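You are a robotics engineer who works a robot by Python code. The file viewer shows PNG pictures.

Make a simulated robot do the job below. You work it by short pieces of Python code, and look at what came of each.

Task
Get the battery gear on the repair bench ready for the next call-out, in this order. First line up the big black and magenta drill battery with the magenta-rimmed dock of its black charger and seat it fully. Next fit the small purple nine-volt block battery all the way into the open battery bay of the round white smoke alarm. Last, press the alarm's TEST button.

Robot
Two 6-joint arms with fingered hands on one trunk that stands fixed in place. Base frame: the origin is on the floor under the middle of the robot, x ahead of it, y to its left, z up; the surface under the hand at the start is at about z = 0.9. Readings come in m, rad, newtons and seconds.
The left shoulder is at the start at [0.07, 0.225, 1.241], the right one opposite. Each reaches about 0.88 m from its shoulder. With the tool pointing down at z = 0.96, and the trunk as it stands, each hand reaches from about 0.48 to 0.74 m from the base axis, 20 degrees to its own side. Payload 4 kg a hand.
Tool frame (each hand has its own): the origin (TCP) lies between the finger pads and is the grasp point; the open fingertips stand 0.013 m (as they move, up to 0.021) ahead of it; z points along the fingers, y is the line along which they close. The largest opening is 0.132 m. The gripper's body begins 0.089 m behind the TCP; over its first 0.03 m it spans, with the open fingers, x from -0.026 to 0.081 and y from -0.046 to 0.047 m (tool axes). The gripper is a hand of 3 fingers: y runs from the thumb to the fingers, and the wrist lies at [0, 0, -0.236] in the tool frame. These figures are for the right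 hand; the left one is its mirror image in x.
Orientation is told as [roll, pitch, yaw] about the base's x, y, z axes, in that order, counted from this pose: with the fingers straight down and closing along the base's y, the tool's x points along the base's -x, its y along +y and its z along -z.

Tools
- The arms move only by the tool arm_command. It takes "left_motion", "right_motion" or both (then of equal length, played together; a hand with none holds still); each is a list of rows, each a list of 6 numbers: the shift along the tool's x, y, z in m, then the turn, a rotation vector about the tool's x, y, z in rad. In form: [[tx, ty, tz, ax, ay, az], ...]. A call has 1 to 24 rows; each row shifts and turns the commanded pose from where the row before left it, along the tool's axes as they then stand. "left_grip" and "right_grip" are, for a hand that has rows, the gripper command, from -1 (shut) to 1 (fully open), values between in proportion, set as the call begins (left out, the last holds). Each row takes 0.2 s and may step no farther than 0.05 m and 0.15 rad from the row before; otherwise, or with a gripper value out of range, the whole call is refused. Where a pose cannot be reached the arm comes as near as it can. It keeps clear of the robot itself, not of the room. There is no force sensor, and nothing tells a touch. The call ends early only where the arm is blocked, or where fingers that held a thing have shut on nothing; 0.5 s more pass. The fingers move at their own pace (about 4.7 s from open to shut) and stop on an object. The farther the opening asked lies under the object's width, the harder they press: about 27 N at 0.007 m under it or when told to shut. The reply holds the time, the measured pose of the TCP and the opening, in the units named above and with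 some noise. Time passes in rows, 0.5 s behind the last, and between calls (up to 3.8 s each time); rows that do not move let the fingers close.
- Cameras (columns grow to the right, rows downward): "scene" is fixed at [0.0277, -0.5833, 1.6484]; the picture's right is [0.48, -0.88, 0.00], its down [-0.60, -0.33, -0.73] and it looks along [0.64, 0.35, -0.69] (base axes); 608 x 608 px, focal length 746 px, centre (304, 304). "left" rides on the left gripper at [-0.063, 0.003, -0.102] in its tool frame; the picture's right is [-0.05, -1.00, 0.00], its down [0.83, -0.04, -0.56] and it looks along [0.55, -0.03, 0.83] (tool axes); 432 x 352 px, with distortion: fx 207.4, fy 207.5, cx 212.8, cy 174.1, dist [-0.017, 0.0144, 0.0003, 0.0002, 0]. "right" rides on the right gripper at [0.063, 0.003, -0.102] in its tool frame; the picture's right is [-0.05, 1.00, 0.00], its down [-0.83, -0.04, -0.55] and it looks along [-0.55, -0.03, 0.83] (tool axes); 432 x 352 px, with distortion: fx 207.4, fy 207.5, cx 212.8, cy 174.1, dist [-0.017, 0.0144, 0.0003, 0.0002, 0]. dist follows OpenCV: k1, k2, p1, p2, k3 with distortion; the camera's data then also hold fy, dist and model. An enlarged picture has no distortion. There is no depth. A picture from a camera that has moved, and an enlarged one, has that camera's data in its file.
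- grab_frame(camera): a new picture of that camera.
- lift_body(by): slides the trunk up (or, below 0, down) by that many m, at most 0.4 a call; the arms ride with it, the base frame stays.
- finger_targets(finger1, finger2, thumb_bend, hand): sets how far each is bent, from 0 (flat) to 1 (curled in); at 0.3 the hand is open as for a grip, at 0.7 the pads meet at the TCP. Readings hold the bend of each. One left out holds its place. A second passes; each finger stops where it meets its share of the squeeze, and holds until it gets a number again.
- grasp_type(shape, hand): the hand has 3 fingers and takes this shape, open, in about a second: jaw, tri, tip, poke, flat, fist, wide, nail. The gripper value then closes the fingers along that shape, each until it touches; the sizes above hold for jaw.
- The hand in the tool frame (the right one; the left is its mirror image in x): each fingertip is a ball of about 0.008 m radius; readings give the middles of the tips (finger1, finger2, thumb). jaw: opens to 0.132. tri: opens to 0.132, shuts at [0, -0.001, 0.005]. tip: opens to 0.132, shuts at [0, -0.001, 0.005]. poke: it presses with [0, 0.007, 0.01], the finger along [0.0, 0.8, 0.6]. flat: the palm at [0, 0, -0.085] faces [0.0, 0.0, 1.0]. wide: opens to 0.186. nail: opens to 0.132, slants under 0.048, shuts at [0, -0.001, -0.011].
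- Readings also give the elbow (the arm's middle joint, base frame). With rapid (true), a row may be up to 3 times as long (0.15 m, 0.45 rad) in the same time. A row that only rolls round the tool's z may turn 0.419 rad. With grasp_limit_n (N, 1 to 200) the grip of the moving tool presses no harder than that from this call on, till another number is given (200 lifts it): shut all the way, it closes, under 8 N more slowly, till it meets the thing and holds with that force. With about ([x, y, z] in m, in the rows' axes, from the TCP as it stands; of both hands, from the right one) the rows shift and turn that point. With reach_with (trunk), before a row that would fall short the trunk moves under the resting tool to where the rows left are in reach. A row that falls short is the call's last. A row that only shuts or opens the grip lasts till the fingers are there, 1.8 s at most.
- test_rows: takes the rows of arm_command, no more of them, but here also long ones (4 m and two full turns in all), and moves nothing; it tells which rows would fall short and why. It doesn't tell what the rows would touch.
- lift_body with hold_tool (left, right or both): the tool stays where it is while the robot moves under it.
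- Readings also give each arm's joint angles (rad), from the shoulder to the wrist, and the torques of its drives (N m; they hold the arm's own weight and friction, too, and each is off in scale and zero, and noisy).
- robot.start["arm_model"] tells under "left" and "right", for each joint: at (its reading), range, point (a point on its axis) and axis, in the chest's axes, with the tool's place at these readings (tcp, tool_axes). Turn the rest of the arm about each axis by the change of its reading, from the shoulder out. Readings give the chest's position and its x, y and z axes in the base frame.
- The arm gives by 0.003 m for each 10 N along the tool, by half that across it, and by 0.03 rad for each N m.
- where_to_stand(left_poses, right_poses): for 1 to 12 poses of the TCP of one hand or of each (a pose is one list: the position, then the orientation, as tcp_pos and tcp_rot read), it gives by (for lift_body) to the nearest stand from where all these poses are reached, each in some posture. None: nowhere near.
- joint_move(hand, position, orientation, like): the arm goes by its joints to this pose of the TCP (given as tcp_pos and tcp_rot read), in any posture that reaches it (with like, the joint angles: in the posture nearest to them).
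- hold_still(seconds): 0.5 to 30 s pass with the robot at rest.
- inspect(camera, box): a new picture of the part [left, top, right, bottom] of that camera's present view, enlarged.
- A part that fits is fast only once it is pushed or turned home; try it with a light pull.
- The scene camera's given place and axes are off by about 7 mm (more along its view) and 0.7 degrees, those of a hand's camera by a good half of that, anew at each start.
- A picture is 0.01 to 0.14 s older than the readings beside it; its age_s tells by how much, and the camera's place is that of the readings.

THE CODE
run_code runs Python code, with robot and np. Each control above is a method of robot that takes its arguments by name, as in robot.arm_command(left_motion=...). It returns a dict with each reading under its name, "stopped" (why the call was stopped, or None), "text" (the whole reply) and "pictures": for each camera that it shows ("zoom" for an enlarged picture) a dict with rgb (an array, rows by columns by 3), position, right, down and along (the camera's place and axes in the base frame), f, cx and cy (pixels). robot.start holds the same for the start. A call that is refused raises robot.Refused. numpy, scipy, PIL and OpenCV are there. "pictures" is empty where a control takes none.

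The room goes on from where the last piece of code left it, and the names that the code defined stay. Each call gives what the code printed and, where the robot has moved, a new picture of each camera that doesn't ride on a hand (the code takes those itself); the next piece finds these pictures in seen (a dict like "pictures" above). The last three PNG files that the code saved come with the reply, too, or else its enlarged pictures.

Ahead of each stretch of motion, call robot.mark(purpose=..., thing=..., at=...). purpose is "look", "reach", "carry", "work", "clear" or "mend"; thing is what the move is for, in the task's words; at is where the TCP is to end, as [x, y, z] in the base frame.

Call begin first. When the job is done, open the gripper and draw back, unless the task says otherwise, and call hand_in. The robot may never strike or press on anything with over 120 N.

Request:
begin()

```text
The code runs in /workdir/runs/start0.
time: 0.0
left_tcp_pos: [0.6603, 0.2253, 1.1116]
left_tcp_rot: [0.001, -0.003, 0.002]
left_opening: 0.1321
left_shape: jaw
left_bend: [0.3, 0.3, 0.3]
left_fingertips: [[-0.0116, 0.0743, 0.0055], [0.0122, 0.074, 0.0048], [0.0006, -0.0754, 0.0037]]
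left_joint angles: [2.33, 0.0, 0.0, 1.107, 0.0, -1.203, 1.573]
left_joint torques: [22.1, -0.2, 0.24, -7.0, -0.04, 0.1, -0.13]
left_elbow: [0.3233, 0.2262, 1.4408]
right_tcp_pos: [0.6592, -0.2251, 1.1128]
right_tcp_rot: [0.0, 0.001, 0.0]
right_opening: 0.1317
right_shape: jaw
right_bend: [0.3, 0.3, 0.3]
right_fingertips: [[0.0124, 0.0737, 0.0057], [-0.0121, 0.0737, 0.0046], [-0.0003, -0.0751, 0.004]]
right_joint angles: [2.328, 0.0, 0.0, 1.103, 0.0, -1.206, -1.571]
right_joint torques: [21.62, -0.92, 1.73, -4.03, 0.13, -0.18, -0.02]
right_elbow: [0.3241, -0.2237, 1.4385]
trunk travel left (down, up): [-0.774, 0.066]
chest position: [0.0232, -0.0003, 1.2405]
chest axes: [[0.9998, 0.0, -0.0193], [0.0, 1.0, 0.0], [0.0193, 0.0, 0.9998]]
at 0 s; pictures: scene
```

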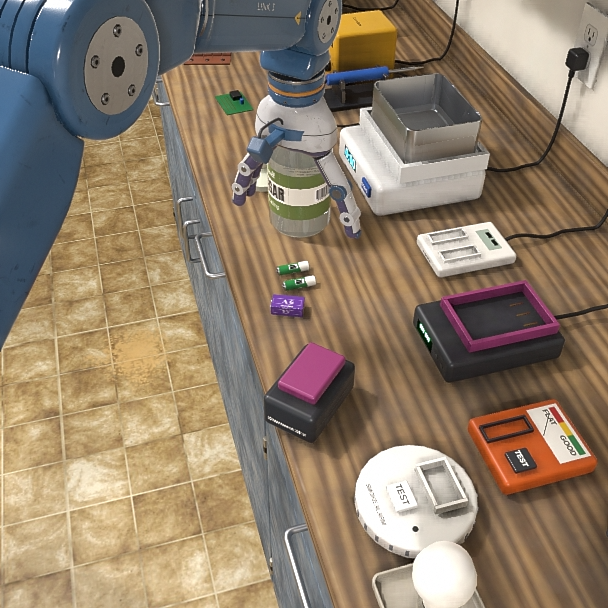

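```python
from PIL import Image
import cv2
print({k:v for k,v in robot.start.items() if k not in ('pictures',)})
def save(p,name,scale=1):
    im=Image.fromarray(p['rgb'].astype(np.uint8))
    if scale!=1: im=im.resize((int(im.width*scale),int(im.height*scale)),Image.LANCZOS)
    im.save(name)
S0=robot.start['pictures']['scene']
print({k:v for k,v in S0.items() if k!='rgb'})
L0=robot.grab_frame(camera='left')['pictures']['left']
R0=robot.grab_frame(camera='right')['pictures']['right']
print({k:v for k,v in R0.items() if k!='rgb'})
save(L0,'l.png',2);save(R0,'r.png',2);save(S0,'s.png',2)
```

```text
{'stopped': None, 'text': 'time: 0.0\nleft_tcp_pos: [0.6603, 0.2253, 1.1116]\nleft_tcp_rot: [0.001, -0.003, 0.002]\nleft_opening: 0.1321\nleft_shape: jaw\nleft_bend: [0.3, 0.3, 0.3]\nleft_fingertips: [[-0.0116, 0.0743, 0.0055], [0.0122, 0.074, 0.0048], [0.0006, -0.0754, 0.0037]]\nleft_joint angles: [2.33, 0.0, 0.0, 1.107, 0.0, -1.203, 1.573]\nleft_joint torques: [22.1, -0.2, 0.24, -7.0, -0.04, 0.1, -0.13]\nleft_elbow: [0.3233, 0.2262, 1.4408]\nright_tcp_pos: [0.6592, -0.2251, 1.1128]\nright_tcp_rot: [0.0, 0.001, 0.0]\nright_opening: 0.1317\nright_shape: jaw\nright_bend: [0.3, 0.3, 0.3]\nright_fingertips: [[0.0124, 0.0737, 0.0057], [-0.0121, 0.0737, 0.0046], [-0.0003, -0.0751, 0.004]]\nright_joint angles: [2.328, 0.0, 0.0, 1.103, 0.0, -1.206, -1.571]\nright_joint torques: [21.62, -0.92, 1.73, -4.03, 0.13, -0.18, -0.02]\nright_elbow: [0.3241, -0.2237, 1.4385]\ntrunk travel left (down, up): [-0.774, 0.066]\nchest position: [0.0232, -0.0003, 1.2405]\nchest axes: [[0.9998, 0.0, -0.0193], [0.0, 1.0, 0.0], [0.0193, 0.0, 0.9998]]', 'time': 0.0, 'left_tcp_pos': [0.6603, 0.2253, 1.1116], 'left_tcp_rot': [0.001, -0.003, 0.002], 'left_opening': 0.1321, 'left_shape': 'jaw', 'left_bend': [0.3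, 0.3, 0.3], 'left_fingertips': [[-0.0116, 0.0743, 0.0055], [0.0122, 0.074, 0.0048], [0.0006, -0.0754, 0.0037]], 'left_joint angles': [2.33, 0.0, 0.0, 1.107, 0.0, -1.203, 1.573], 'left_joint torques': [22.1, -0.2, 0.24, -7.0, -0.04, 0.1, -0.13], 'left_elbow': [0.3233, 0.2262, 1.4408], 'right_tcp_pos': [0.6592, -0.2251, 1.1128], 'right_tcp_rot': [0.0, 0.001, 0.0], 'right_opening': 0.1317, 'right_shape': 'jaw', 'right_bend': [0.3, 0.3, 0.3], 'right_fingertips': [[0.0124, 0.0737, 0.0057], [-0.0121, 0.0737, 0.0046], [-0.0003, -0.0751, 0.004]], 'right_joint angles': [2.328, 0.0, 0.0, 1.103, 0.0, -1.206, -1.571], 'right_joint torques': [21.62, -0.92, 1.73, -4.03, 0.13, -0.18, -0.02], 'right_elbow': [0.3241, -0.2237, 1.4385], 'trunk travel left (down, up)': [-0.774, 0.066], 'chest position': [0.0232, -0.0003, 1.2405], 'chest axes': [[0.9998, 0.0, -0.0193], [0.0, 1.0, 0.0], [0.0193, 0.0, 0.9998]], 'arm_model': {'left': {'at': [2.32984, -0.00017, 0.0, 1.10654, -0.0007, -1.20253, 1.57219], 'range': [[-1.15192, 2.96706], [-0.40143, 2.56563], [0.0, 0.0], [0.03491, 2.51327], [-2.86234, 2.86234], [-2.00713, 2.00713], [-3.00197, 3.00197]], 'point': [[0.046, 0.155, 0.0013], [0.046, 0.225, 0.0013], [0.1149, 0.225, 0.0693], [0.2967, 0.2249, 0.2064], [0.4026, 0.2249, 0.2021], [0.6069, 0.2249, 0.1325], [0.6091, 0.2249, 0.0776]], 'axis': [[0.0, -1.0, 0.0], [-0.7021, 0.0, 0.7121], [0.0, 0.0, 0.0], [0.0002, 1.0, 0.0002], [-0.9466, 0.0001, 0.3223], [-0.0004, -1.0, -0.0009], [-0.0401, -0.0008, 0.9992]], 'slides': [False, False, False, False, False, False, False], 'tcp': [0.6164, 0.2251, -0.1036], 'tool_axes': [[-0.9992, -0.0009, -0.0401], [-0.001, 1.0, 0.0008], [0.0401, 0.0008, -0.9992]]}, 'right': {'at': [2.32775, 0.0, 0.0, 1.10305, 0.00017, -1.20585, -1.57097], 'range': [[-1.15192, 2.96706], [-0.40143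, 2.56563], [0.0, 0.0], [0.03491, 2.51327], [-2.86234, 2.86234], [-2.00713, 2.00713], [-3.00197, 3.00197]], 'point': [[0.046, -0.155, 0.0013], [0.046, -0.225, 0.0013], [0.115, -0.225, 0.0691], [0.2972, -0.225, 0.2059], [0.403, -0.225, 0.2017], [0.6074, -0.225, 0.1325], [0.6095, -0.225, 0.0775]], 'axis': [[0.0, -1.0, 0.0], [0.7006, 0.0, -0.7135], [0.0, 0.0, 0.0], [0.0, 1.0, 0.0], [0.9471, 0.0, -0.3209], [-0.0001, -1.0, -0.0002], [0.0383, 0.0002, -0.9993]], 'slides': [False, False, False, False, False, False, False], 'tcp': [0.6165, -0.225, -0.1037], 'tool_axes': [[-0.9993, -0.0002, -0.0383], [-0.0002, 1.0, 0.0002], [0.0383, 0.0002, -0.9993]]}}}
{'position': array([ 0.0277, -0.5833,  1.6484]), 'right': array([ 0.4764, -0.8792,  0.    ]), 'down': array([-0.6044, -0.3275, -0.7262]), 'along': array([ 0.6385,  0.346 , -0.6875]), 'f': 745.9, 'cx': 304.0, 'cy': 304.0, 'age_s': 0.045}
{'position': array([ 0.5971, -0.2206,  1.2151]), 'right': array([0.0498, 0.9988, 0.    ]), 'down': array([ 0.8315, -0.0414,  0.5541]), 'along': array([ 0.5534, -0.0276, -0.8325]), 'f': 207.4, 'cx': 212.8, 'cy': 174.1, 'fy': 207.5, 'dist': array([-0.017 ,  0.0144,  0.0003,  0.0002,  0.    ]), 'model': 'radial', 'age_s': 0.042}
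at 0 s; pictures: l.png, r.png, s.png
```

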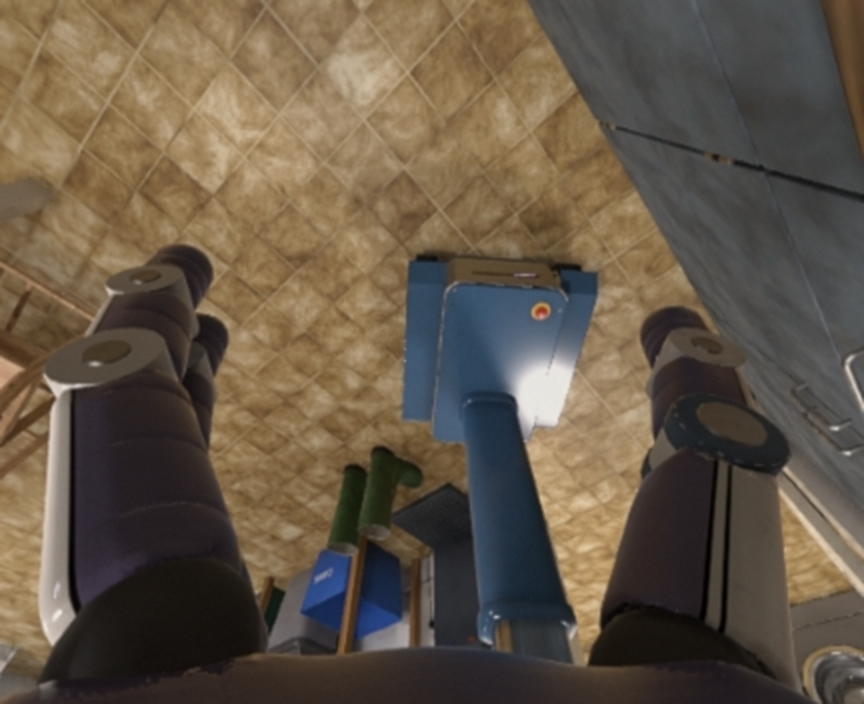

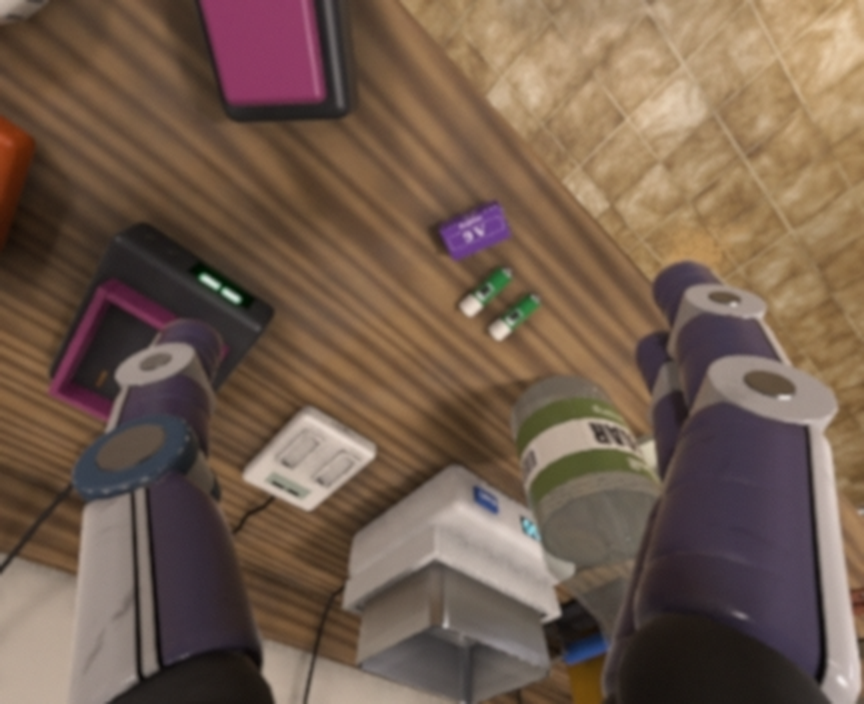

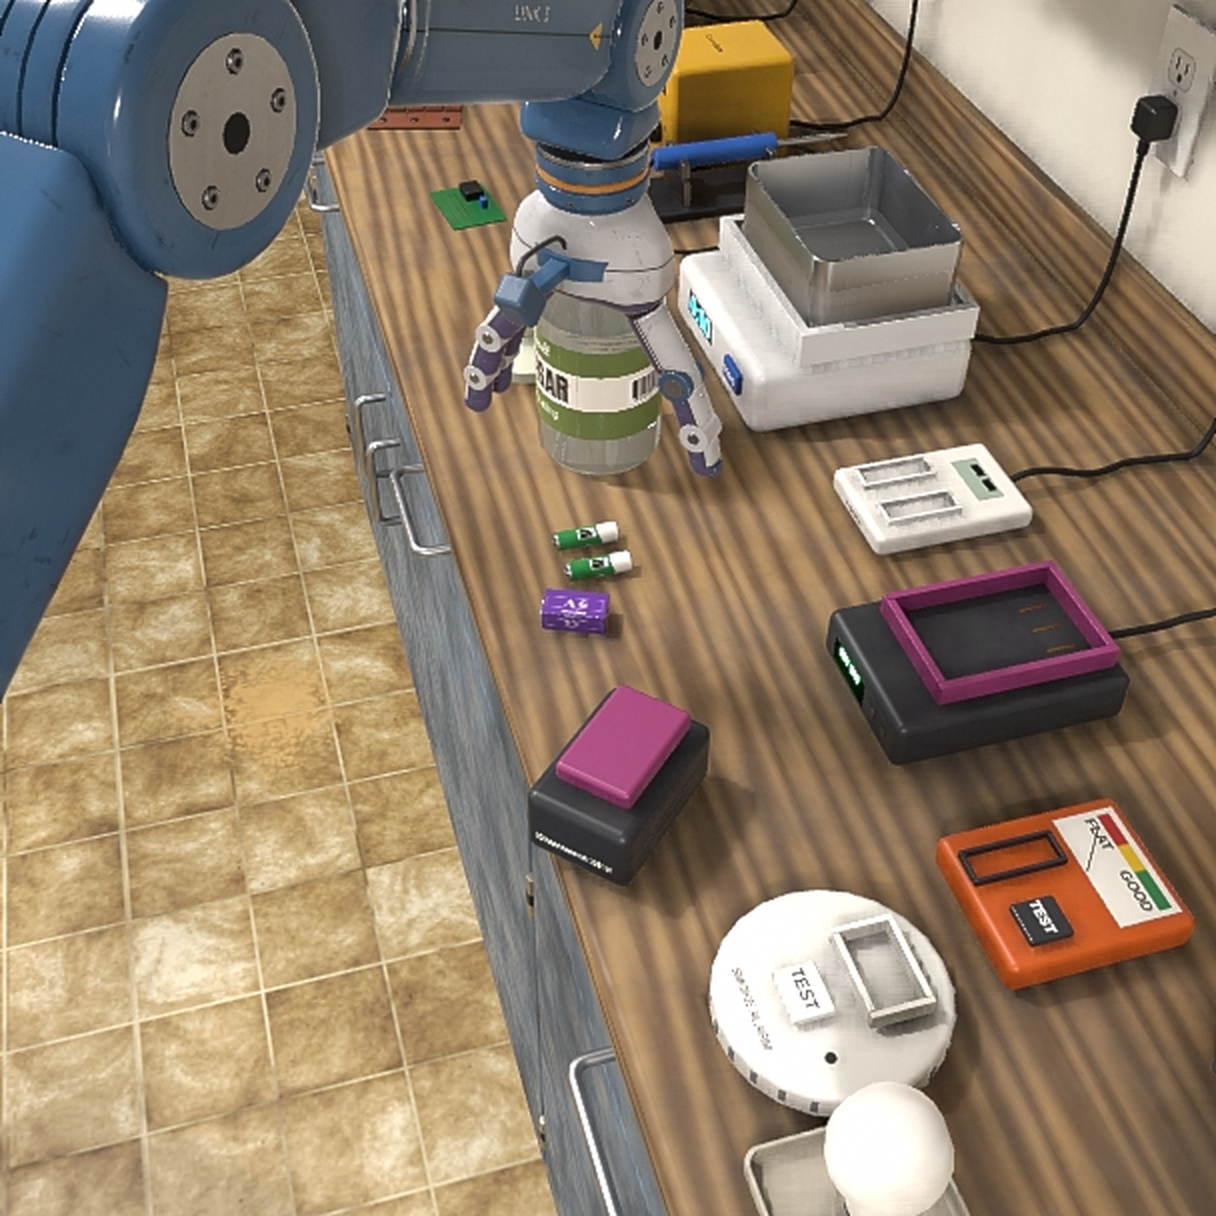

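```python
def zoom(cam,box,name):
    r=robot.inspect(camera=cam,box=box)
    p=r['pictures']['zoom']; save(p,name)
    print(name,p['rgb'].shape,{k:v for k,v in p.items() if k!='rgb'})
    return p
Zb=zoom('scene',[250,330,370,450],'zb.png')
Zc=zoom('scene',[405,250,575,420],'zc.png')
Za=zoom('scene',[345,430,490,575],'za.png')
```

```text
zb.png (608, 608, 3) {'position': array([ 0.0277, -0.5833,  1.6484]), 'right': array([ 0.4764, -0.8792,  0.    ]), 'down': array([-0.6044, -0.3275, -0.7262]), 'along': array([ 0.6385,  0.346 , -0.6875]), 'f': 3779.3, 'cx': 273.6, 'cy': -131.7, 'age_s': 0.045}
zc.png (608, 608, 3) {'position': array([ 0.0277, -0.5833,  1.6484]), 'right': array([ 0.4764, -0.8792,  0.    ]), 'down': array([-0.6044, -0.3275, -0.7262]), 'along': array([ 0.6385,  0.346 , -0.6875]), 'f': 2667.8, 'cx': -361.2, 'cy': 193.1, 'age_s': 0.045}
za.png (608, 608, 3) {'position': array([ 0.0277, -0.5833,  1.6484]), 'right': array([ 0.4764, -0.8792,  0.    ]), 'down': array([-0.6044, -0.3275, -0.7262]), 'along': array([ 0.6385,  0.346 , -0.6875]), 'f': 3127.7, 'cx': -171.9, 'cy': -528.3, 'age_s': 0.045}
at 0 s; pictures: zb.png, zc.png, za.png
```

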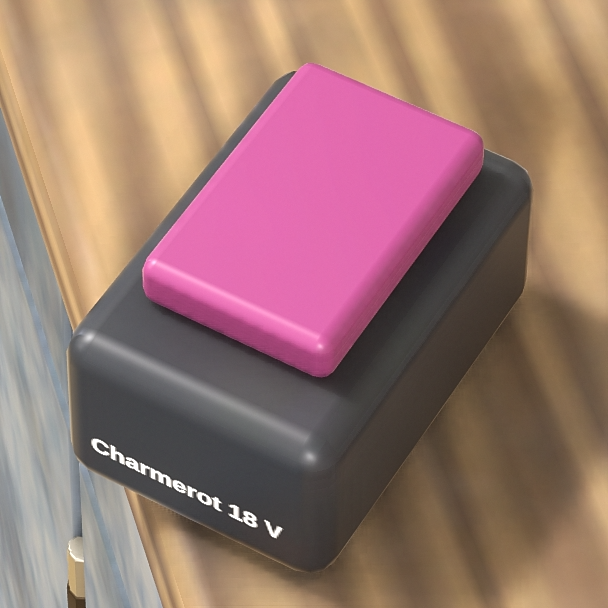

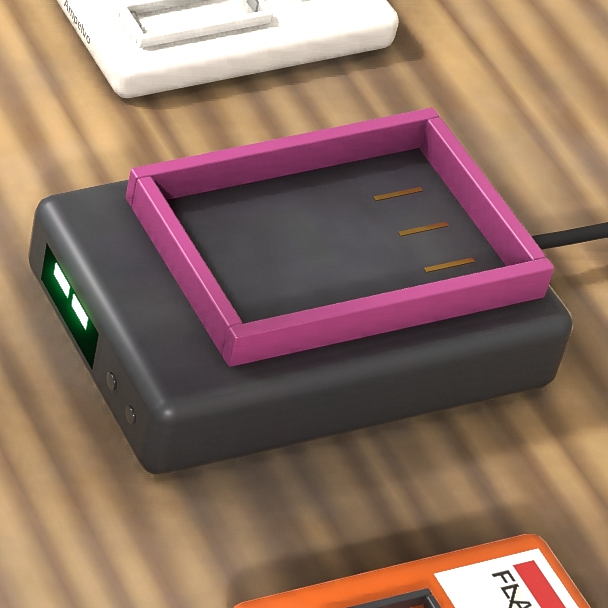

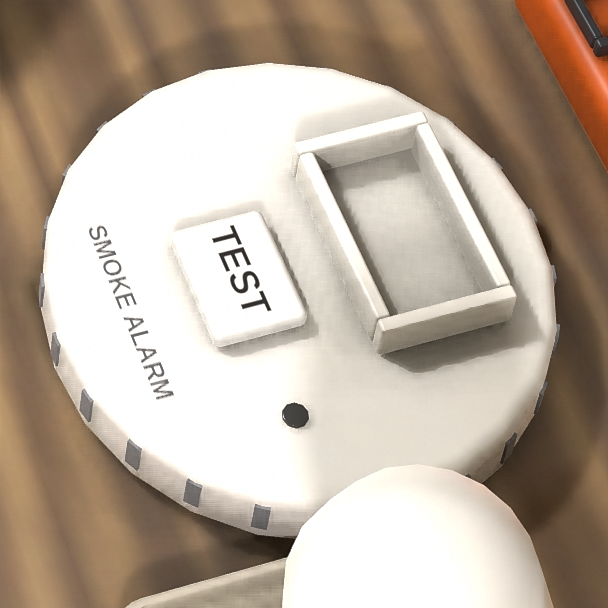

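```python
Z9=zoom('scene',[258,276,318,336],'z9.png')
R9=zoom('right',[200,80,272,152],'r9.png')
Rb=zoom('right',[80,0,200,120],'rb.png')
```

```text
z9.png (608, 608, 3) {'position': array([ 0.0277, -0.5833,  1.6484]), 'right': array([ 0.4764, -0.8792,  0.    ]), 'down': array([-0.6044, -0.3275, -0.7262]), 'along': array([ 0.6385,  0.346 , -0.6875]), 'f': 7558.7, 'cx': 466.1, 'cy': 283.7, 'age_s': 0.045}
r9.png (349, 432, 3) {'position': array([ 0.5971, -0.2206,  1.2151]), 'right': array([0.0498, 0.9988, 0.    ]), 'down': array([ 0.8315, -0.0414,  0.5541]), 'along': array([ 0.5534, -0.0276, -0.8325]), 'f': 1002.5, 'cx': 103.4, 'cy': 456.3, 'age_s': 0.042}
rb.png (349, 432, 3) {'position': array([ 0.5971, -0.2206,  1.2151]), 'right': array([0.0498, 0.9988, 0.    ]), 'down': array([ 0.8315, -0.0414,  0.5541]), 'along': array([ 0.5534, -0.0276, -0.8325]), 'f': 599.5, 'cx': 427.4, 'cy': 505.9, 'age_s': 0.042}
at 0 s; pictures: z9.png, r9.png, rb.png
```

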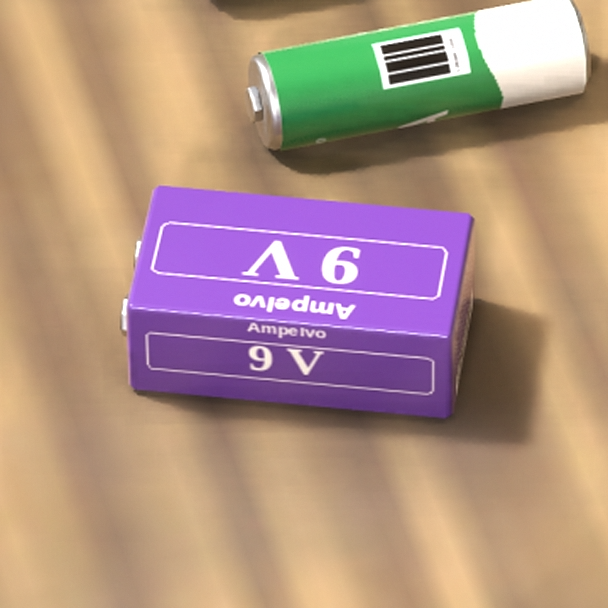

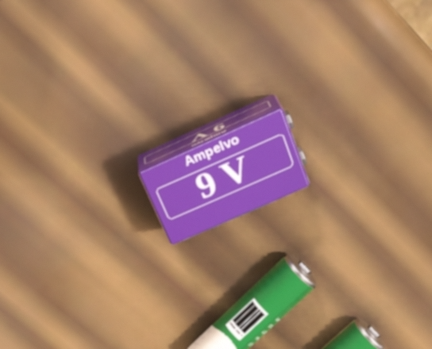

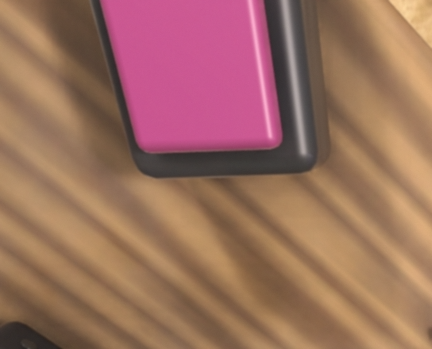

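```python
def ray(p,u,v):
    if 'dist' in p and p.get('dist') is not None:
        K=np.array([[p['f'],0,p['cx']],[0,p.get('fy',p['f']),p['cy']],[0,0,1]])
        x,y=cv2.undistortPoints(np.array([[[u,v]]],float),K,np.array(p['dist'],float))[0,0]
    else:
        x=(u-p['cx'])/p['f'];y=(v-p['cy'])/p['f']
    d=x*np.array(p['right'])+y*np.array(p['down'])+np.array(p['along'])
    return np.array(p['position']),d/np.linalg.norm(d)
def onz(p,u,v,z):
    o,d=ray(p,u,v);return o+d*(z-o[2])/d[2]
def proj(p,X):
    d=np.array(X)-p['position']
    x,y,z=d@p['right'],d@p['down'],d@p['along']
    x/=z;y/=z
    if p.get('dist') is not None:
        k1,k2,p1,p2,k3=p['dist'];r2=x*x+y*y;s=1+k1*r2+k2*r2*r2+k3*r2**3
        x,y=x*s+2*p1*x*y+p2*(r2+2*x*x),y*s+p1*(r2+2*y*y)+2*p2*x*y
    return np.array([x*p['f']+p['cx'],y*p.get('fy',p['f'])+p['cy']])
def tri(*obs):
    A=np.zeros((3,3));b=np.zeros(3);rs=[]
    for p,u,v in obs:
        o,d=ray(p,u,v);M=np.eye(3)-np.outer(d,d);A+=M;b+=M@o;rs.append((o,M))
    X=np.linalg.solve(A,b)
    return X,[float(np.linalg.norm(M@(X-o))) for o,M in rs]
np.set_printoptions(precision=4,suppress=True)
for a,b in [((157,186),(308,184)),((473,214),(173,243)),((449,337),(141,174)),((130,307),(282,111))]:
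    print(tri((Z9,*a),(R9,*b)))
Zbay=zoom('scene',[405,445,480,520],'zbay.png')
Rc=zoom('right',[15,100,145,220],'rc.png')
Rw=zoom('right',[110,190,200,270],'rw.png')
```

```text
(array([ 0.7   , -0.1663,  0.9196]), [0.0024331224432259714, 0.00243312244322602])
(array([ 0.7188, -0.2068,  0.9159]), [0.002874443827308037, 0.0028744438273080853])
(array([ 0.6961, -0.2158,  0.9153]), [0.002321107262841849, 0.0023211072628419307])
(array([ 0.6784, -0.1746,  0.9178]), [0.0021886128392940387, 0.002188612839293905])
zbay.png (608, 608, 3) {'position': array([ 0.0277, -0.5833,  1.6484]), 'right': array([ 0.4764, -0.8792,  0.    ]), 'down': array([-0.6044, -0.3275, -0.7262]), 'along': array([ 0.6385,  0.346 , -0.6875]), 'f': 6046.9, 'cx': -818.8, 'cy': -1143.0, 'age_s': 0.045}
rc.png (349, 432, 3) {'position': array([ 0.5971, -0.2206,  1.2151]), 'right': array([0.0498, 0.9988, 0.    ]), 'down': array([ 0.8315, -0.0414,  0.5541]), 'along': array([ 0.5534, -0.0276, -0.8325]), 'f': 601.1, 'cx': 602.2, 'cy': 215.8, 'age_s': 0.042}
rw.png (349, 432, 3) {'position': array([ 0.5971, -0.2206,  1.2151]), 'right': array([0.0498, 0.9988, 0.    ]), 'down': array([ 0.8315, -0.0414,  0.5541]), 'along': array([ 0.5534, -0.0276, -0.8325]), 'f': 901.3, 'cx': 468.3, 'cy': -69.2, 'age_s': 0.042}
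at 0 s; pictures: zbay.png, rc.png, rw.png
```

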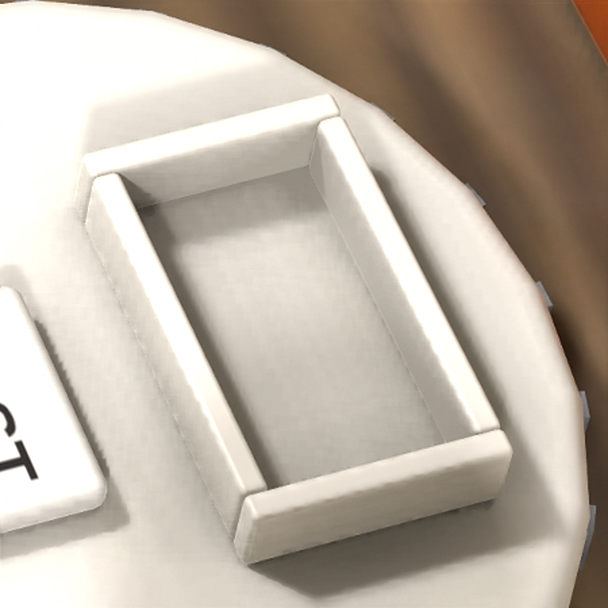

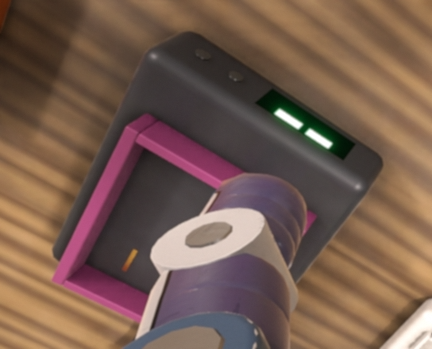

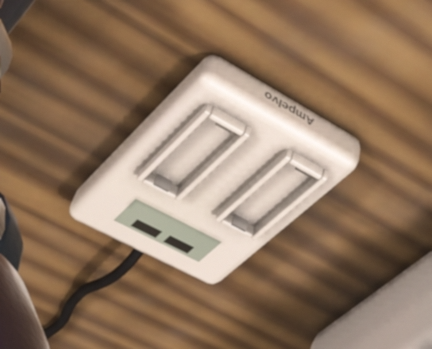

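```python
def rect(p,pts,z):
    P=np.array([onz(p,*q,z) for q in pts])
    c=P.mean(0)
    e=[P[(i+1)%4]-P[i] for i in range(4)]
    print('c',c,'len',[round(float(np.linalg.norm(x)),4) for x in e],'ang',[round(float(np.degrees(np.arctan2(x[1],x[0]))),1) for x in e])
    return P
print('dock corners tri')
print(tri((Zc,233,338),(Rc,127,127)))
print(tri((Zc,552,267),(Rc,54,281)))
print(tri((Zc,424,269),(Rc,135,250)),tri((Zc,473,261),(Rc,125,270)))
print('batt'); print(tri((Zb,305,64),(Rb,279,147)),tri((Zb,482,135),(Rb,139,150)))
for z in (0.95,0.955):
    print('dock outer');rect(Zc,[(132,169),(434,107),(552,267),(233,338)],z)
    print('dock inner');rect(Zc,[(150,176),(426,119),(531,259),(242,324)],z)
for z in (0.96,0.97):
    print('batt top');rect(Zb,[(305,62),(486,137),(326,345),(143,262)],z)
print('batt bottom'); 
for q in [(72,462),(322,577),(527,290)]: print(onz(Zb,*q,0.9))
for z in (0.94,0.945,0.95):
    print('bay outer');rect(Zbay,[(84,155),(334,94),(512,448),(254,518)],z)
    print('bay inner');rect(Zbay,[(119,172),(320,122),(478,432),(268,489)],z)
print('button'); rect(Za,[(172,229),(260,210),(306,313),(217,336)],0.94)
print('9v'); rect(Z9,[(157,186),(473,214),(449,337),(130,307)],0.917)
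rect(R9,[(308,184),(173,243),(141,174),(282,111)],0.917)
print('bulb', onz(S0,444,573,0.95),onz(S0,444,573,1.0))
Zbulb=zoom('scene',[360,488,500,608],'zbulb.png')
Zh=zoom('scene',[220,100,380,260],'zh.png')
```

```text
dock corners tri
(array([ 0.7109, -0.456 ,  0.9501]), [0.0004176198067293364, 0.00041761980672918344])
(array([ 0.8047, -0.5476,  0.9475]), [0.0002784764850346904, 0.0002784764850345532])
(array([ 0.7954, -0.5046,  0.9336]), [0.0006689701510859683, 0.0006689701510858916]) (array([ 0.8109, -0.5195,  0.9317]), [0.0004354373685969895, 0.0004354373685968483])
batt
(array([ 0.6075, -0.2766,  0.9593]), [0.001351554745175859, 0.0013515547451758236]) (array([ 0.6057, -0.3273,  0.9609]), [0.0010856534235223379, 0.0010856534235224034])
dock outer
c [ 0.7904 -0.47    0.95  ] len [0.129, 0.0924, 0.129, 0.0926] ang [-45.4, -136.3, 134.7, 43.7]
dock inner
c [ 0.7903 -0.4698  0.95  ] len [0.1175, 0.081, 0.1176, 0.0816] ang [-45.4, -135.6, 134.9, 44.4]
dock outer
c [ 0.7849 -0.4708  0.955 ] len [0.128, 0.0917, 0.1281, 0.092] ang [-45.4, -136.3, 134.7, 43.7]
dock inner
c [ 0.7848 -0.4706  0.955 ] len [0.1166, 0.0804, 0.1167, 0.081] ang [-45.4, -135.6, 134.9, 44.4]
batt top
c [ 0.5695 -0.3014  0.96  ] len [0.0512, 0.077, 0.0503, 0.0766] ang [-91.4, 177.1, 88.1, -2.2]
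batt top
c [ 0.5617 -0.3055  0.97  ] len [0.0505, 0.0759, 0.0496, 0.0755] ang [-91.4, 177.1, 88.1, -2.2]
batt bottom
[ 0.5115 -0.2645  0.9   ]
[ 0.5104 -0.335   0.9   ]
[ 0.6149 -0.3394  0.9   ]
bay outer
c [ 0.5068 -0.496   0.94  ] len [0.0375, 0.0587, 0.0373, 0.0591] ang [-45.9, -135.8, 134.9, 44.4]
bay inner
c [ 0.5066 -0.4962  0.94  ] len [0.0301, 0.0514, 0.0304, 0.0517] ang [-45.7, -135.3, 134.9, 44.3]
bay outer
c [ 0.5034 -0.4966  0.945 ] len [0.0373, 0.0582, 0.037, 0.0587] ang [-45.9, -135.8, 134.9, 44.4]
bay inner
c [ 0.5033 -0.4968  0.945 ] len [0.0299, 0.051, 0.0302, 0.0513] ang [-45.7, -135.3, 134.9, 44.3]
bay outer
c [ 0.5    -0.4973  0.95  ] len [0.037, 0.0578, 0.0367, 0.0583] ang [-45.9, -135.8, 134.9, 44.4]
bay inner
c [ 0.4999 -0.4974  0.95  ] len [0.0297, 0.0507, 0.03, 0.051] ang [-45.7, -135.3, 134.9, 44.3]
button
c [ 0.4711 -0.4641  0.94  ] len [0.0244, 0.032, 0.0244, 0.0328] ang [-47.8, -135.7, 134.3, 44.3]
9v
c [ 0.7001 -0.1926  0.917 ] len [0.0455, 0.0255, 0.0452, 0.0252] ang [-69.0, -159.2, 110.7, 21.5]
c [ 0.6968 -0.1888  0.917 ] len [0.0443, 0.0242, 0.0446, 0.0238] ang [-67.8, -157.2, 111.7, 22.0]
bulb [ 0.4028 -0.5371  0.95  ] [ 0.376  -0.5404  1.    ]
zbulb.png (608, 608, 3) {'position': array([ 0.0277, -0.5833,  1.6484]), 'right': array([ 0.4764, -0.8792,  0.    ]), 'down': array([-0.6044, -0.3275, -0.7262]), 'along': array([ 0.6385,  0.346 , -0.6875]), 'f': 3239.4, 'cx': -243.2, 'cy': -712.2, 'age_s': 0.045}
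zh.png (608, 608, 3) {'position': array([ 0.0277, -0.5833,  1.6484]), 'right': array([ 0.4764, -0.8792,  0.    ]), 'down': array([-0.6044, -0.3275, -0.7262]), 'along': array([ 0.6385,  0.346 , -0.6875]), 'f': 2834.5, 'cx': 319.2, 'cy': 775.2, 'age_s': 0.045}
at 0 s; pictures: zbulb.png, zh.png
```

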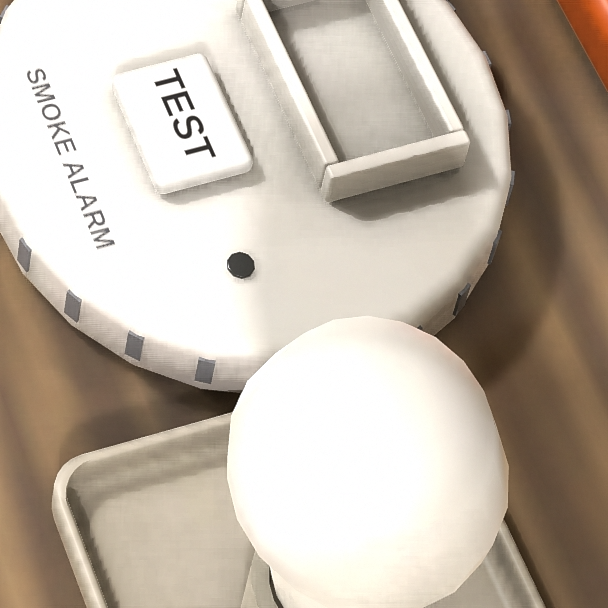

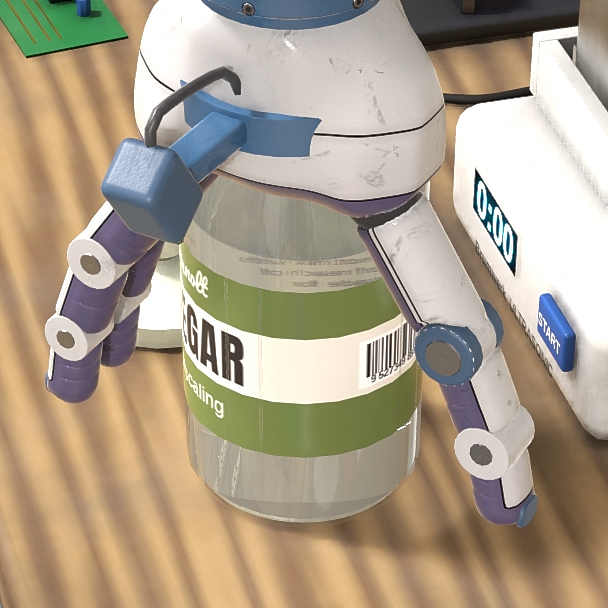

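```python
from scipy.spatial.transform import Rotation as Rot, Slerp
R00=np.diag([-1.,1.,-1.])
def rpy2R(r): return Rot.from_euler('xyz',r).as_matrix()@R00
def R2rpy(R): return Rot.from_matrix(R@R00.T).as_euler('xyz')
d2r=np.radians
st=robot.start
Rr=rpy2R(st['right_tcp_rot']);pr=np.array(st['right_tcp_pos'])
for t in st['right_fingertips']:
    X=pr+Rr@np.array(t);print(X,proj(Zh,X),proj(R0,X)*2)
print(rpy2R([0,d2r(-45),d2r(-45)]))
for lean in (20,25,30,35,40,45,50):
    out=[]
    for pose in ([0.563,-0.301,0.93,0,d2r(-lean),d2r(-2)],[0.79,-0.47,0.96,0,d2r(-lean),d2r(-45.3)],[0.79,-0.47,1.01,0,d2r(-lean),d2r(-45.3)]):
        r=robot.where_to_stand(right_poses=[list(map(float,pose))])
        out.append(r['text'])
    print(lean,out)
```

```text
[ 0.6468 -0.1514  1.1071] [ 57.0706 396.3509] [681.6204 271.7683]
[ 0.6713 -0.1514  1.1082] [ 96.7715 354.9868] [660.4125 346.913 ]
[ 0.6595 -0.3002  1.1088] [488.4457 506.4303] [173.728  335.9638]
[[-0.5     0.7071  0.5   ]
 [ 0.5     0.7071 -0.5   ]
 [-0.7071  0.     -0.7071]]
20 ['by: 0.0', 'by: None', 'by: None']
25 ['by: 0.0', 'by: None', 'by: None']
30 ['by: 0.0', 'by: None', 'by: None']
35 ['by: 0.0', 'by: None', 'by: None']
40 ['by: 0.0', 'by: None', 'by: None']
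45 ['by: 0.0', 'by: None', 'by: None']
50 ['by: 0.0', 'by: -0.1', 'by: 0.0']
at 0 s; pictures: scene
```

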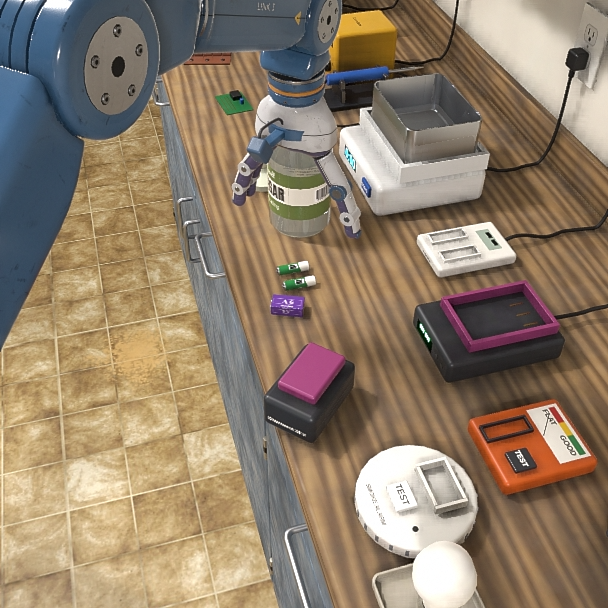

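```python
from scipy.optimize import least_squares
from scipy.spatial import ConvexHull
from scipy import ndimage as ndi
def projs(p,X):
    d=np.asarray(X)-p['position']
    z=d@p['along'];x=d@p['right']/z;y=d@p['down']/z
    if p.get('dist') is not None:
        k1,k2,p1,p2,k3=p['dist'];r2=x*x+y*y;s=1+k1*r2+k2*r2*r2+k3*r2**3
        x,y=x*s+2*p1*x*y+p2*(r2+2*x*x),y*s+p1*(r2+2*y*y)+2*p2*x*y
    return np.stack([x*p['f']+p['cx'],y*p.get('fy',p['f'])+p['cy']],-1)
n=300;i=np.arange(n)+.5;ph=np.arccos(1-2*i/n);th=np.pi*(1+5**.5)*i
SPH=np.stack([np.cos(th)*np.sin(ph),np.sin(th)*np.sin(ph),np.cos(ph)],1)
def Rz(a): return Rot.from_euler('z',a).as_matrix()
def rbox(cx,cy,z0,yaw,L,W,H,r):
    C=np.array([[sx*(L/2-r),sy*(W/2-r),H/2+sz*(H/2-r)] for sx in(-1,1) for sy in(-1,1) for sz in(-1,1)])
    P=(C[:,None]+r*SPH[None]).reshape(-1,3)
    return P@Rz(yaw).T+[cx,cy,z0]
def hulld(p,P,pts):
    h=ConvexHull(projs(p,P));return (pts@h.equations[:,:2].T+h.equations[:,2]).max(1)
def drawhull(im,p,P,col,s=1):
    q=projs(p,P);h=ConvexHull(q);cv2.polylines(im,[((q[h.vertices]*s)*16).astype(np.int32)],True,col,1,cv2.LINE_AA,4)
a=Zb['rgb'].astype(float)
mag=(a[...,0]-a[...,1]>45)&(a[...,2]-a[...,1]>15)
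dark=(a[...,0]-a[...,2]<14)&(a.mean(2)<110)
m=ndi.binary_fill_holes(ndi.binary_closing(ndi.binary_opening(dark|mag,iterations=4),iterations=3))
lab,_=ndi.label(m);m=lab==lab[300,300]
def contour(m):
    c=max(cv2.findContours(m.astype(np.uint8),cv2.RETR_EXTERNAL,cv2.CHAIN_APPROX_NONE)[0],key=len)[:,0].astype(float)+.5
    return c
cb=contour(m); md=ndi.binary_dilation(mag,iterations=5)
cb=cb[~md[cb[:,1].astype(int),cb[:,0].astype(int)]][::4]
cm=contour(ndi.binary_fill_holes(ndi.binary_opening(mag,iterations=2)))[::4]
f1=least_squares(lambda x:hulld(Zb,rbox(x[0],x[1],0.9,*x[2:]),cb)+.5,[.563,-.301,-.03,.11,.075,.05,.006],loss='soft_l1',x_scale=[1,1,10,1,1,1,1],diff_step=1e-4)
print(f1.x,np.abs(f1.fun).mean())
f2=least_squares(lambda x:hulld(Zb,rbox(x[0],x[1],0.9+f1.x[5],*x[2:]),cm)+.5,[.569,-.301,-.03,.077,.05,.01,.003],loss='soft_l1',x_scale=[1,1,10,1,1,1,1],diff_step=1e-4)
print(f2.x,np.abs(f2.fun).mean())
im=cv2.resize(Zb['rgb'].astype(np.uint8),None,fx=2,fy=2)
drawhull(im,Zb,rbox(f1.x[0],f1.x[1],.9,*f1.x[2:]),(0,255,0),2)
drawhull(im,Zb,rbox(f2.x[0],f2.x[1],.9+f1.x[5],*f2.x[2:]),(0,255,255),2)
Image.fromarray(im).save('fit.png')
# rim height
top=onz(Zc,233,338,0.95)
for h in (0.012,0.014,0.016,0.018): print(h,proj(Zc,top-[0,0,h]),proj(Zc,onz(Zc,426,119,0.95)-[0,0,h]))
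Zc2=zoom('scene',[435,255,565,385],'zc2.png')
```

```text
[ 0.5757 -0.3017 -0.0272  0.129   0.0448  0.0712 -0.0001] 25.53872806427009
[ 0.5511 -0.3109 -0.0354  0.075   0.0489  0.0124 -0.    ] 0.36207460097868616
0.012 [227.8237 360.8408] [419.7094 141.7302]
0.014 [226.989 364.596] [418.6929 145.4655]
0.016 [226.1568 368.3405] [417.6789 149.1911]
0.018 [225.3269 372.0745] [416.6676 152.907 ]
zc2.png (608, 608, 3) {'position': array([ 0.0277, -0.5833,  1.6484]), 'right': array([ 0.4764, -0.8792,  0.    ]), 'down': array([-0.6044, -0.3275, -0.7262]), 'along': array([ 0.6385,  0.346 , -0.6875]), 'f': 3488.6, 'cx': -612.7, 'cy': 229.2, 'age_s': 0.045}
at 0 s; pictures: fit.png, zc2.png
```

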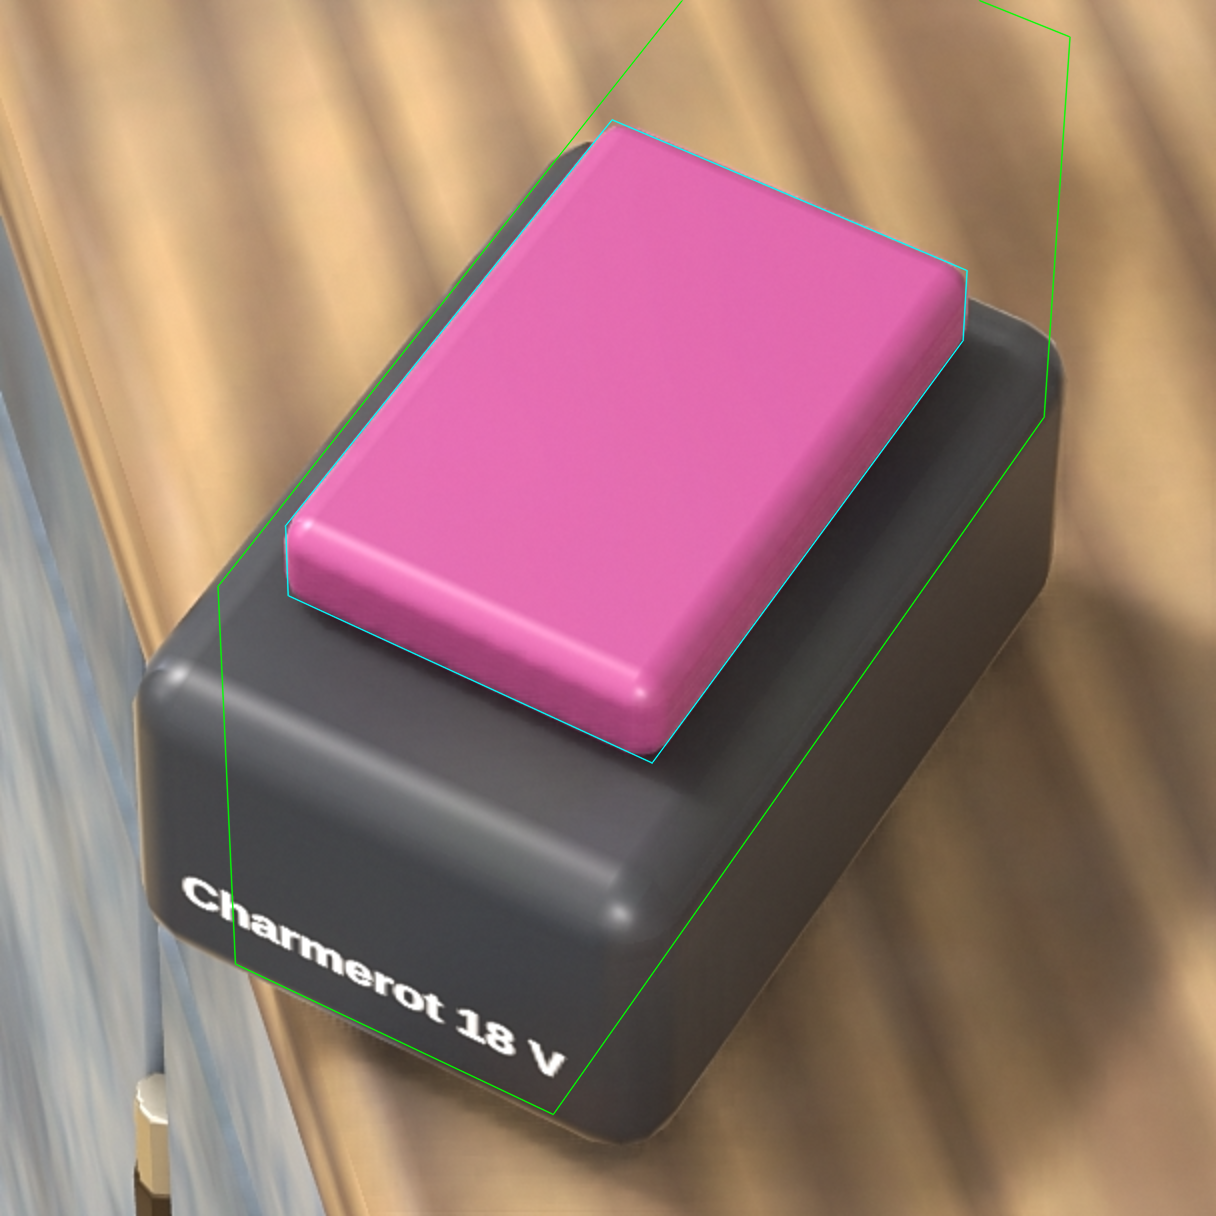

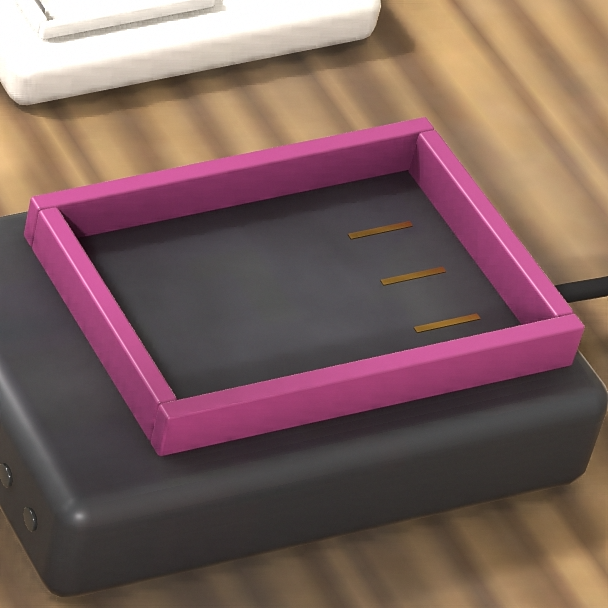

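```python
cb=np.array([(590,142),(570,148),(555,158),(480,247),(400,345),(300,470),(200,595),(160,648),(143,672),(136,705),(138,780),(143,880),(148,908),(165,932),(250,975),(400,1048),(570,1128),(620,1143),(650,1136),(675,1115),(800,937),(900,797),(1030,612),(1048,575),(1055,480),(1062,385),(1058,355),(1040,330),(1000,310),(975,299)],float)/2
f1=least_squares(lambda x:hulld(Zb,rbox(x[0],x[1],0.9,*x[2:]),cb),[.563,-.301,-.03,.11,.075,.05,.008],x_scale=[1,1,10,1,1,1,1],diff_step=1e-4)
print(f1.x,np.abs(f1.fun).mean())
f2=least_squares(lambda x:hulld(Zb,rbox(x[0],x[1],0.9+f1.x[5],*x[2:],0.004),cm)+.5,[.569,-.301,-.03,.077,.05,.012],x_scale=[1,1,10,1,1,1],diff_step=1e-4)
print(f2.x,np.abs(f2.fun).mean())
im=cv2.resize(Zb['rgb'].astype(np.uint8),None,fx=2,fy=2)
drawhull(im,Zb,rbox(f1.x[0],f1.x[1],.9,*f1.x[2:]),(0,255,0),2)
drawhull(im,Zb,rbox(f2.x[0],f2.x[1],.9+f1.x[5],*f2.x[2:],.004),(0,255,255),2)
Image.fromarray(im).save('fit.png')
im=cv2.resize(Rb['rgb'].astype(np.uint8),None,fx=2,fy=2)
drawhull(im,Rb,rbox(f1.x[0],f1.x[1],.9,*f1.x[2:]),(0,255,0),2)
drawhull(im,Rb,rbox(f2.x[0],f2.x[1],.9+f1.x[5],*f2.x[2:],.004),(0,255,255),2)
Image.fromarray(im).save('fit2.png')
u=np.array([np.cos(d2r(-45.3)),np.sin(d2r(-45.3)),0])
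for back in (0,0.01,0.02):
  for lean in (45,50,55,60,65,70):
    out=[]
    for z in (0.965,1.01):
        p=np.array([0.79,-0.47,z])-back*u
        out.append(robot.where_to_stand(right_poses=[list(map(float,[*p,0,d2r(-lean),d2r(-45.3)]))])['text'])
    print(back,lean,out)
```

```text
[ 0.5616 -0.3024 -0.0335  0.1102  0.0744  0.051   0.0084] 0.44204172567824357
[ 0.566  -0.3031 -0.0354  0.0798  0.0522  0.0147] 0.27708741647883395
0 45 ['by: None', 'by: None']
0 50 ['by: -0.1', 'by: 0.0']
0 55 ['by: -0.1', 'by: -0.1']
0 60 ['by: -0.1', 'by: -0.1']
0 65 ['by: -0.1', 'by: -0.1']
0 70 ['by: -0.2', 'by: -0.1']
0.01 45 ['by: -0.1', 'by: 0.0']
0.01 50 ['by: -0.1', 'by: 0.0']
0.01 55 ['by: -0.1', 'by: -0.1']
0.01 60 ['by: -0.1', 'by: -0.1']
0.01 65 ['by: -0.1', 'by: -0.1']
0.01 70 ['by: -0.2', 'by: -0.1']
0.02 45 ['by: -0.1', 'by: 0.0']
0.02 50 ['by: -0.1', 'by: 0.0']
0.02 55 ['by: -0.1', 'by: -0.1']
0.02 60 ['by: -0.1', 'by: -0.1']
0.02 65 ['by: -0.1', 'by: -0.1']
0.02 70 ['by: -0.2', 'by: -0.1']
at 0 s; pictures: scene, fit.png, fit2.png
```

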